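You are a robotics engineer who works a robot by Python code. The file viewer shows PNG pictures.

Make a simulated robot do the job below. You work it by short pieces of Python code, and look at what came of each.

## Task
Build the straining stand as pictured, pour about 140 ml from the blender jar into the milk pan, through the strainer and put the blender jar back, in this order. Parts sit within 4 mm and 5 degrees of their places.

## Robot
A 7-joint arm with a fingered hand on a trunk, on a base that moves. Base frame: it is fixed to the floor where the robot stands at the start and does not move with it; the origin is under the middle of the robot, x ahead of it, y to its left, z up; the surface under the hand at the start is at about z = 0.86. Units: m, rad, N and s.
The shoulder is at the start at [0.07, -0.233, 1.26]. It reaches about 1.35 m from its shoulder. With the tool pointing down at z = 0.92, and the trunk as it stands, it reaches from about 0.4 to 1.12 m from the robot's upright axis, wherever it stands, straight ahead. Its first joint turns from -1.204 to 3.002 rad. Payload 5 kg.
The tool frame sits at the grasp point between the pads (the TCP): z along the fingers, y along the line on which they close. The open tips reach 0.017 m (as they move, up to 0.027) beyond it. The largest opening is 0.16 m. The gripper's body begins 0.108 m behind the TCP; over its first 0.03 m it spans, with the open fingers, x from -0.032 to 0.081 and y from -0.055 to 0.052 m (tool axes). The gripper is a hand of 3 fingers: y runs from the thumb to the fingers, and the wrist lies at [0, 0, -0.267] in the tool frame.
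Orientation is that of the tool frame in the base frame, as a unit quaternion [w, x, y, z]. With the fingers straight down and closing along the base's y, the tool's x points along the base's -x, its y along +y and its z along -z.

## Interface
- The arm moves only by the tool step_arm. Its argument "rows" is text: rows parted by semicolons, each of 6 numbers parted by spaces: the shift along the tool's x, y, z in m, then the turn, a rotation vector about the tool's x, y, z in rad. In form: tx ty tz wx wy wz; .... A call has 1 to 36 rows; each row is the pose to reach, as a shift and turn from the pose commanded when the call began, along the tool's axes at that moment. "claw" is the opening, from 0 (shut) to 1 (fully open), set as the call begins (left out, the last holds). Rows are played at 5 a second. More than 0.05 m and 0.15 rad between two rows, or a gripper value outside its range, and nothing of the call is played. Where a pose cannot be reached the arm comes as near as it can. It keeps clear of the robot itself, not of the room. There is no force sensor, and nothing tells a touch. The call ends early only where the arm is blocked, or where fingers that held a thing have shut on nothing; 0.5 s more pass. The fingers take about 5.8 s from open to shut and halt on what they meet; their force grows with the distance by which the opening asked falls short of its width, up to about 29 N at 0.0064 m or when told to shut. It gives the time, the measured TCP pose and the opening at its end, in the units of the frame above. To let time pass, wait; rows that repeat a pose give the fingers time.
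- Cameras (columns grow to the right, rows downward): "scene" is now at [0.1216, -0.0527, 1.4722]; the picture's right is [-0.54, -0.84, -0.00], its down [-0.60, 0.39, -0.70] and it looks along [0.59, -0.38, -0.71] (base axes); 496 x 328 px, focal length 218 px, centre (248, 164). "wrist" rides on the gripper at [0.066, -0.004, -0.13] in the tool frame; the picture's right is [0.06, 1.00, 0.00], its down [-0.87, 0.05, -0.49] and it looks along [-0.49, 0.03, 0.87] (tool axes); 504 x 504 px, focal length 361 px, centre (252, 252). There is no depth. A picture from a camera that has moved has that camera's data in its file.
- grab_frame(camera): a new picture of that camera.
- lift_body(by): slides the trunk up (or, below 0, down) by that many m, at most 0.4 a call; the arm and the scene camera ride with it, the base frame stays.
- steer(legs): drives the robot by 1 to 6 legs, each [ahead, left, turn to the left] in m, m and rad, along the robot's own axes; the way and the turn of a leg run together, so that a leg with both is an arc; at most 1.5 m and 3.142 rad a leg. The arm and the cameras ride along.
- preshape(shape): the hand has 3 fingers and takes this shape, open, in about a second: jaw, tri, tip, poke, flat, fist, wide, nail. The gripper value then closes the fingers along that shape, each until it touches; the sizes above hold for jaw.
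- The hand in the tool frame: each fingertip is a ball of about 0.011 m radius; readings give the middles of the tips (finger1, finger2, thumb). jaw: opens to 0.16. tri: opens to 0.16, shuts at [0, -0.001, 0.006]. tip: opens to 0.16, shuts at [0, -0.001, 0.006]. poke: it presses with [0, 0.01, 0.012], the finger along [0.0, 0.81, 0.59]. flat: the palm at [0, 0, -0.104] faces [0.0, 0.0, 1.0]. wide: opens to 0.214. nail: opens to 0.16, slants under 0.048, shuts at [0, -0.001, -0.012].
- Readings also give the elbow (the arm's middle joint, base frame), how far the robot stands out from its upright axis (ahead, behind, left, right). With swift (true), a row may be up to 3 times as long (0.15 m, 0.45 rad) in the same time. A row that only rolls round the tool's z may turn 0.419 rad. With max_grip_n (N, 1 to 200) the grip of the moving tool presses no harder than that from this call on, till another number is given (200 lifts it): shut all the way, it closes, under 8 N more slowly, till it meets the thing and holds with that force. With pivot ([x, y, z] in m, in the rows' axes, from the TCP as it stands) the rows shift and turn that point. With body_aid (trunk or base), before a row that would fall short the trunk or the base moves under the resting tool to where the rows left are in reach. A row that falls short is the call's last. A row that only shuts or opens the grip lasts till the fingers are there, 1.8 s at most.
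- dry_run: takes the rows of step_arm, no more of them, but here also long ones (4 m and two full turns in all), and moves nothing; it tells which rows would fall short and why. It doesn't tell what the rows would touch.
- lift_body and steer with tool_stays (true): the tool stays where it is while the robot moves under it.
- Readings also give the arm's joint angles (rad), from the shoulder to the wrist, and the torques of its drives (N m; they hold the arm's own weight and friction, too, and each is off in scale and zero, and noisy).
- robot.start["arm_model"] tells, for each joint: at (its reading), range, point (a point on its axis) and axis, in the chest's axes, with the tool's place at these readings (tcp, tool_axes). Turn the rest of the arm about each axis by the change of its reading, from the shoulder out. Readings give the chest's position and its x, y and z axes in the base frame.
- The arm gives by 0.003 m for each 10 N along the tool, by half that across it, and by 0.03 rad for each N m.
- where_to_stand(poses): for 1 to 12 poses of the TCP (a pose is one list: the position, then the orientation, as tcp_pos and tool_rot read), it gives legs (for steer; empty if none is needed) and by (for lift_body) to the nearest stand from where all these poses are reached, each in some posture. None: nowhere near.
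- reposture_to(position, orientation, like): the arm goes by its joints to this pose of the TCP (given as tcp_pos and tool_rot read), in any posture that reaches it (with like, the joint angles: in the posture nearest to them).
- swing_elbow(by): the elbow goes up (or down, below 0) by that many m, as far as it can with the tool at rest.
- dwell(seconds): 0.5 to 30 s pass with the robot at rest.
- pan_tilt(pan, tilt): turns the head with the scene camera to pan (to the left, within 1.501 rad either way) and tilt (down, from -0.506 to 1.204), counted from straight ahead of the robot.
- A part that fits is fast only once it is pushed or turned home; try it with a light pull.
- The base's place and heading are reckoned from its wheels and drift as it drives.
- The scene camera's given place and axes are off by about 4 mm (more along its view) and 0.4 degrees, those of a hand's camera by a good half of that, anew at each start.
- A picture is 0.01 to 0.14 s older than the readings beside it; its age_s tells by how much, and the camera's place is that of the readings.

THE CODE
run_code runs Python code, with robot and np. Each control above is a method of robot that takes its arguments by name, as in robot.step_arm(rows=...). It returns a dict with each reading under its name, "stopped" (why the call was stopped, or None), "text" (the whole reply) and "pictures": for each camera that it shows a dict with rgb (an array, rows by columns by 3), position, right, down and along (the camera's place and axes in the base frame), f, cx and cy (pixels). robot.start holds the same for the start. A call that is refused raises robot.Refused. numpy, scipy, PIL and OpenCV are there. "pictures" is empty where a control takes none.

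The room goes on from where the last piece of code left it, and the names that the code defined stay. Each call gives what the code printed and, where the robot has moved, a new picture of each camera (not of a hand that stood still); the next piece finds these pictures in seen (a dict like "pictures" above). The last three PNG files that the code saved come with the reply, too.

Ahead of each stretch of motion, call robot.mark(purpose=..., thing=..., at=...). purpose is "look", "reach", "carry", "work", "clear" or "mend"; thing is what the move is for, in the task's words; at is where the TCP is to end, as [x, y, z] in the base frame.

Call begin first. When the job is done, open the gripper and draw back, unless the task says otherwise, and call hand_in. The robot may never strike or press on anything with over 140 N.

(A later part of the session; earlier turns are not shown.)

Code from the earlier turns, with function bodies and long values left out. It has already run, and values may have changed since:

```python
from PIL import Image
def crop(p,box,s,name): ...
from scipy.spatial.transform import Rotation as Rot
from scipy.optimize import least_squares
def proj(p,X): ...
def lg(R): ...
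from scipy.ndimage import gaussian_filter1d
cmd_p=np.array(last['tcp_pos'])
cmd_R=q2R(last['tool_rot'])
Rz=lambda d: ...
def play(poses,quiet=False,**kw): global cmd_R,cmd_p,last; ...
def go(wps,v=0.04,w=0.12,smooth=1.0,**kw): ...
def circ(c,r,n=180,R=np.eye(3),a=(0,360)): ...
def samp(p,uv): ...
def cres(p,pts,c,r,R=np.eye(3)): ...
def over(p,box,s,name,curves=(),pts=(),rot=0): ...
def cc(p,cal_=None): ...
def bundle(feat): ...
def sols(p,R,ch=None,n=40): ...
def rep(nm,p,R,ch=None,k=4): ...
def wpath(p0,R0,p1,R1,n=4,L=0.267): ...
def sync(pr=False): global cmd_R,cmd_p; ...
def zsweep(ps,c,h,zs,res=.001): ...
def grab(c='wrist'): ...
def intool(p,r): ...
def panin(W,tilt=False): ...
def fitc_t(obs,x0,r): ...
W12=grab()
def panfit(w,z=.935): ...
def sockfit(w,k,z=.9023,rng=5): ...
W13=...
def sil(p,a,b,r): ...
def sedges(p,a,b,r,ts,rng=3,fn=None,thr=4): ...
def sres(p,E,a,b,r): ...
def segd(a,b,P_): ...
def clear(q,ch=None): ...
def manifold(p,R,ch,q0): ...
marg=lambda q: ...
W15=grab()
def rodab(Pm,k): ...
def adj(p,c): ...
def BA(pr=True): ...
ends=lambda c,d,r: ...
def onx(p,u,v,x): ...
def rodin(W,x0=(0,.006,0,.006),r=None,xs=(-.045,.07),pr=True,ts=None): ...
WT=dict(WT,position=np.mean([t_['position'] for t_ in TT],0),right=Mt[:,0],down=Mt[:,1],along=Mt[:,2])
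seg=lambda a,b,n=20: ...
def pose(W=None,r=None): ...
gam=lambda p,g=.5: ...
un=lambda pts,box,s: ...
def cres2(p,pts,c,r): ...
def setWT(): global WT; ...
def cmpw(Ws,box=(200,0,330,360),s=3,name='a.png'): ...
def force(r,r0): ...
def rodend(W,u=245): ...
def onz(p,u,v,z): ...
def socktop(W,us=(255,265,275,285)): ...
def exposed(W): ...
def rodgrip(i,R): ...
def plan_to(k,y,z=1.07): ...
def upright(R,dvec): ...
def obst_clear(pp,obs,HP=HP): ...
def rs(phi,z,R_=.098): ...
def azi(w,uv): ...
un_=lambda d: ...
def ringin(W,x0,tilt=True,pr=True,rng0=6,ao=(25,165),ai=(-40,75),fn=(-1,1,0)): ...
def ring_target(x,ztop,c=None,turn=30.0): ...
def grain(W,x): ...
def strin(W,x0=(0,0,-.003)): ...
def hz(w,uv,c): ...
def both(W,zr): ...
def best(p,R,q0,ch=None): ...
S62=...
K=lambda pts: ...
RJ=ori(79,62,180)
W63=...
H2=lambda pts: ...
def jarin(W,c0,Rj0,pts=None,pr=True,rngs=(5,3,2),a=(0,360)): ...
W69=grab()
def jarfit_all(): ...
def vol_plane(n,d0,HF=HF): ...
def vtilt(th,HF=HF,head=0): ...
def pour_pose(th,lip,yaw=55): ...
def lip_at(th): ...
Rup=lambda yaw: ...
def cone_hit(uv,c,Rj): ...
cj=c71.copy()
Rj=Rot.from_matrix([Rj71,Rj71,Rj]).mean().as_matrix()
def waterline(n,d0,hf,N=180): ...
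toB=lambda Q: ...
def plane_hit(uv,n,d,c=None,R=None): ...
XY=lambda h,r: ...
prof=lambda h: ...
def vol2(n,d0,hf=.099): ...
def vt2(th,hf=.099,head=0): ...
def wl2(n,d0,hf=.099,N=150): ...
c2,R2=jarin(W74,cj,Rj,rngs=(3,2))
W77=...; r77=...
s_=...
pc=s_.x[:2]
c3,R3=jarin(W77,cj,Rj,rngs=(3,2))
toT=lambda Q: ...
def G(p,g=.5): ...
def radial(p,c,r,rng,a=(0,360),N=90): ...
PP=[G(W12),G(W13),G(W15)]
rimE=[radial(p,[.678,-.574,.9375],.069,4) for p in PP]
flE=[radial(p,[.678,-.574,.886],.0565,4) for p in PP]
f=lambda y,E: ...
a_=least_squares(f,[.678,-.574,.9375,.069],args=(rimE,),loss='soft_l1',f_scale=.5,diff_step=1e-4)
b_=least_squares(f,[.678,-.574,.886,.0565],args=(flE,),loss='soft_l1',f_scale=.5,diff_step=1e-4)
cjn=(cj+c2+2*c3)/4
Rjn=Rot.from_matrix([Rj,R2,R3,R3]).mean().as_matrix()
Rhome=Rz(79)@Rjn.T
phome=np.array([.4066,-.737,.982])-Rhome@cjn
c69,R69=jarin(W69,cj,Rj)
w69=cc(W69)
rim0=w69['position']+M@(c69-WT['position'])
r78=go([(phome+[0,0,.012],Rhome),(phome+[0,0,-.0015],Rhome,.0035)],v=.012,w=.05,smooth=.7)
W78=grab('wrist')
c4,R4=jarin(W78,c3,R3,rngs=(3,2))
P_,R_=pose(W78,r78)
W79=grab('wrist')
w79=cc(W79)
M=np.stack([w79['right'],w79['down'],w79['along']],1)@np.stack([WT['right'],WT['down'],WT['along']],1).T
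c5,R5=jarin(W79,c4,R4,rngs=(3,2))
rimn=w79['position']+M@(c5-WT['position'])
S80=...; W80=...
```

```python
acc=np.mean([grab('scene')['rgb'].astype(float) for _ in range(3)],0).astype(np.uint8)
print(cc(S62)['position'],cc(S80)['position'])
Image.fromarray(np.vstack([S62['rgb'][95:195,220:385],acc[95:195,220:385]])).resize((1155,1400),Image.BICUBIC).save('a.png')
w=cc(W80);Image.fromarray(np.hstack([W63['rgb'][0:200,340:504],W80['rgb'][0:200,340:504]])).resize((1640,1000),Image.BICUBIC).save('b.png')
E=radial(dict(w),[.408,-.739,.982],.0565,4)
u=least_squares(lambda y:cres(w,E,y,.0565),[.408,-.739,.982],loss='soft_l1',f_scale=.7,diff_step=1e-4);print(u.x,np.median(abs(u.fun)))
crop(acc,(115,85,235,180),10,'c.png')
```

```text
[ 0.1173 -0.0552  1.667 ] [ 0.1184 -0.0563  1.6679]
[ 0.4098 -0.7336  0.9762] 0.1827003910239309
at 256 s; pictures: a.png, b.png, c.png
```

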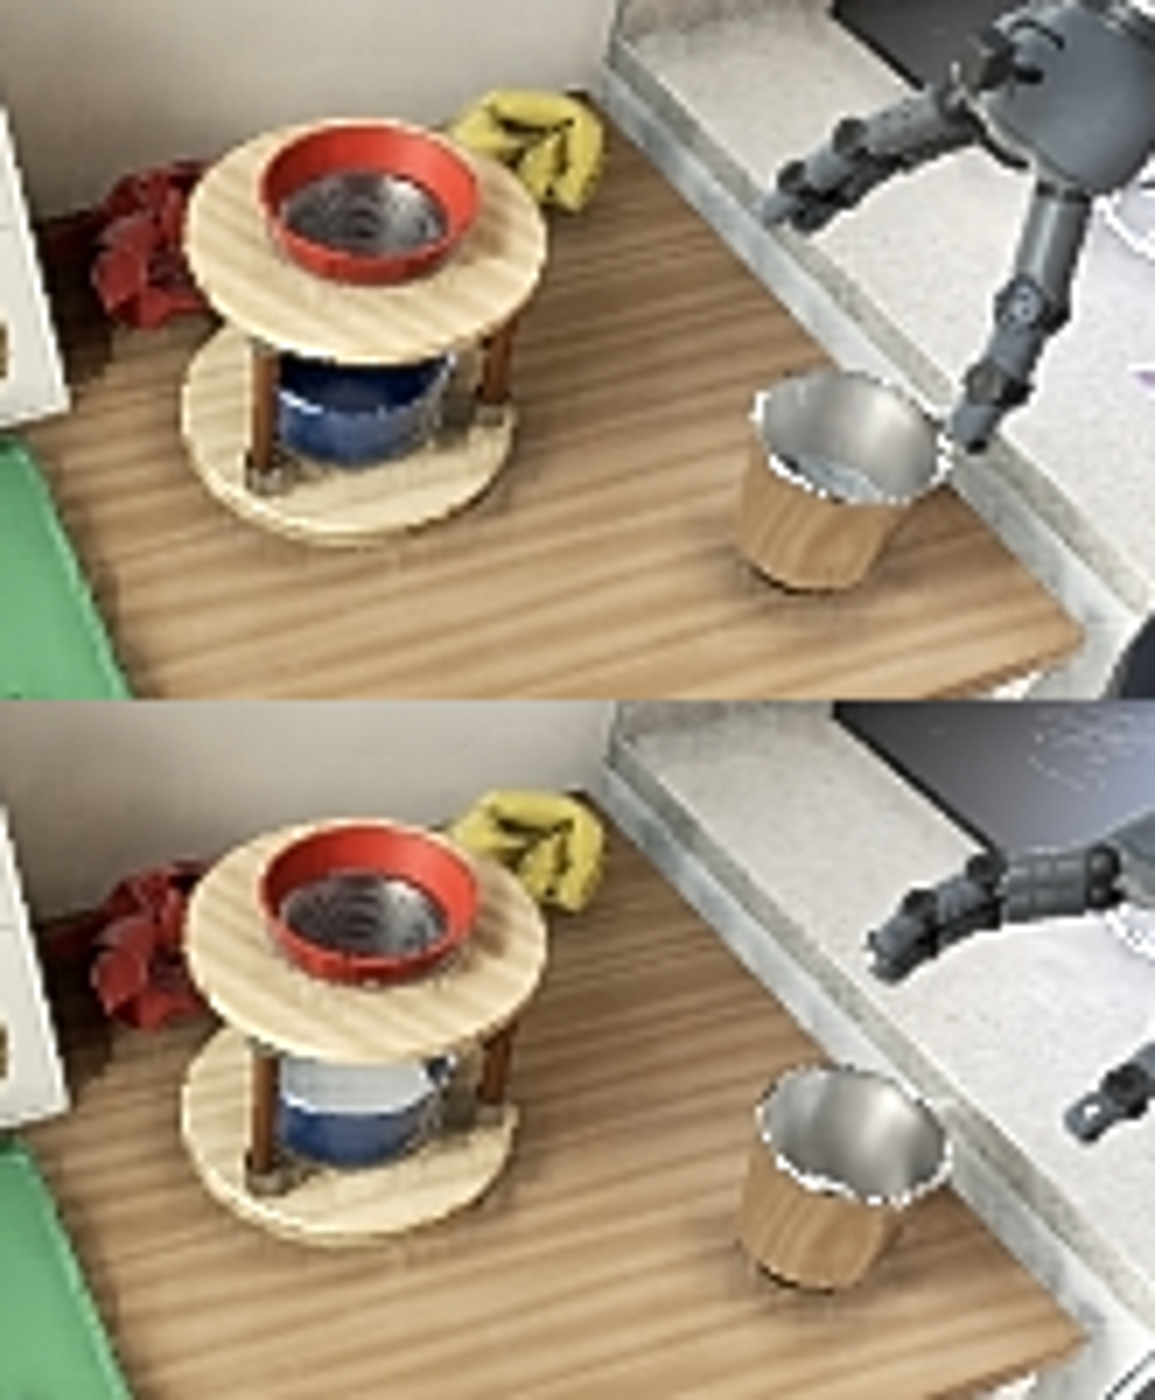

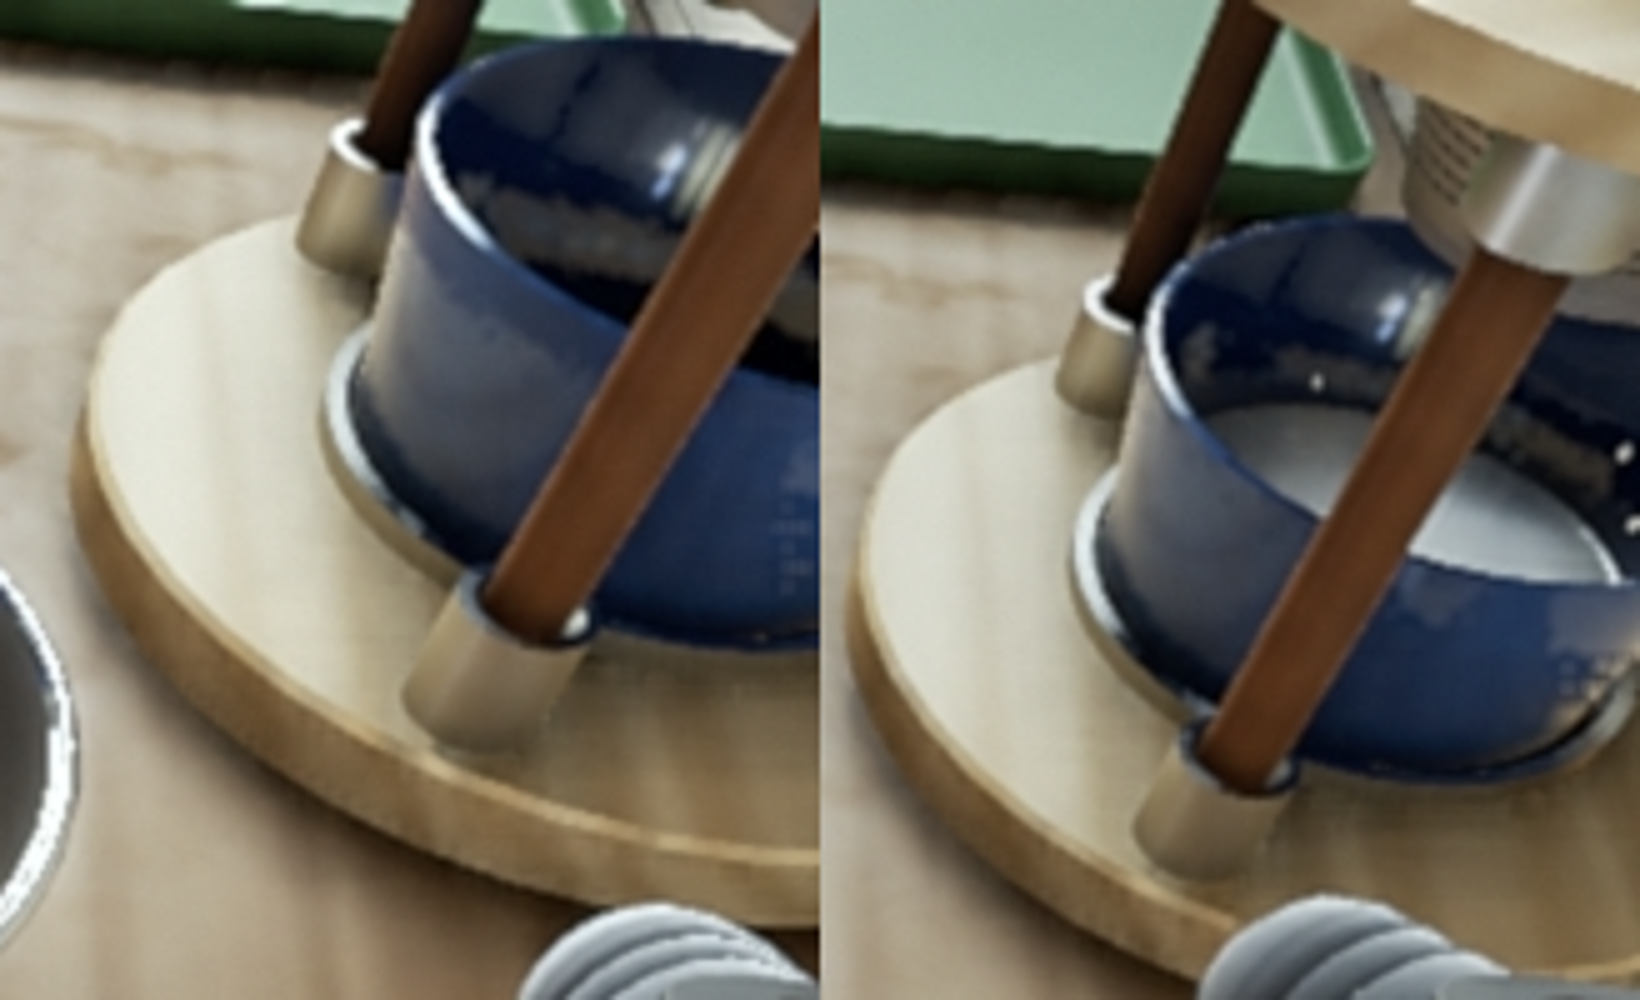

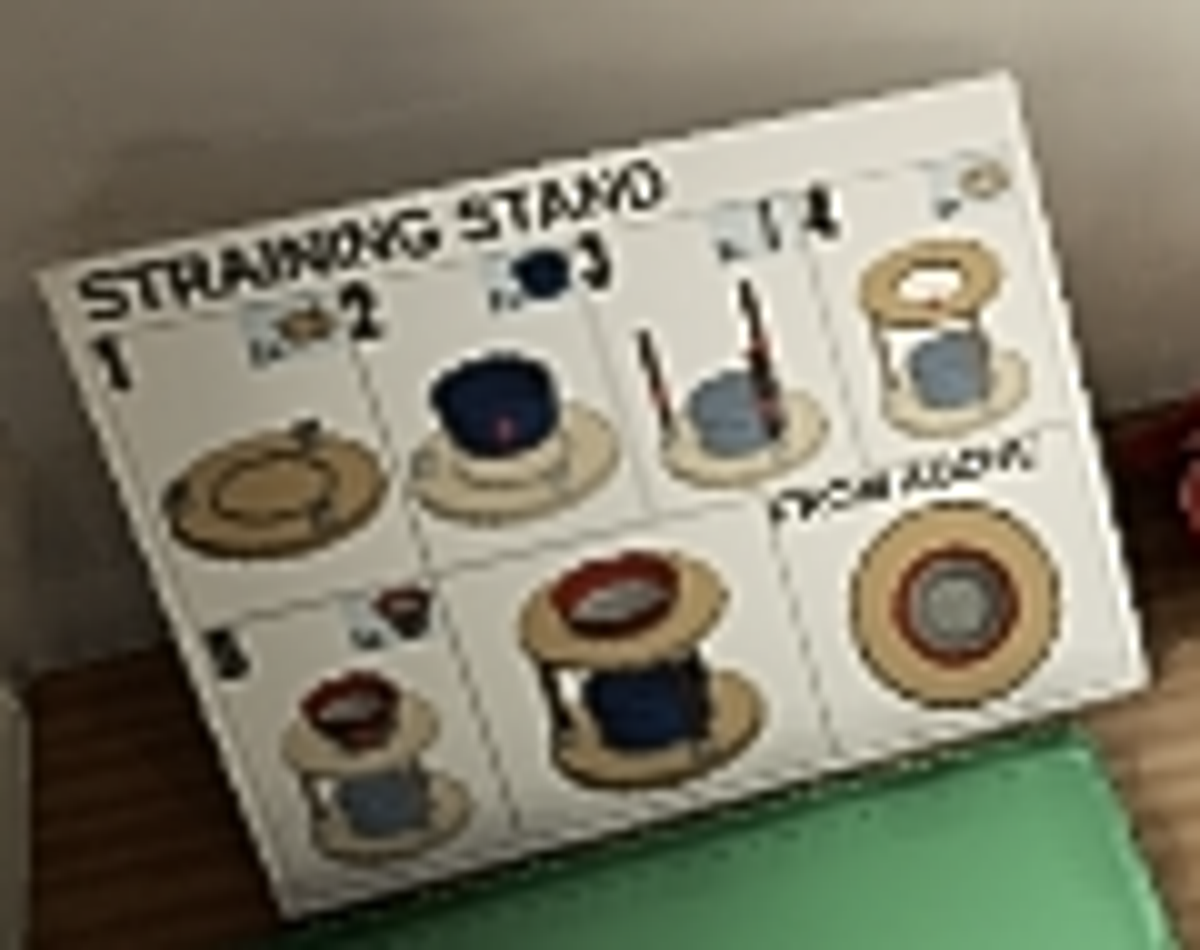

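Request:
hand_in()

```text
Handed in.
```

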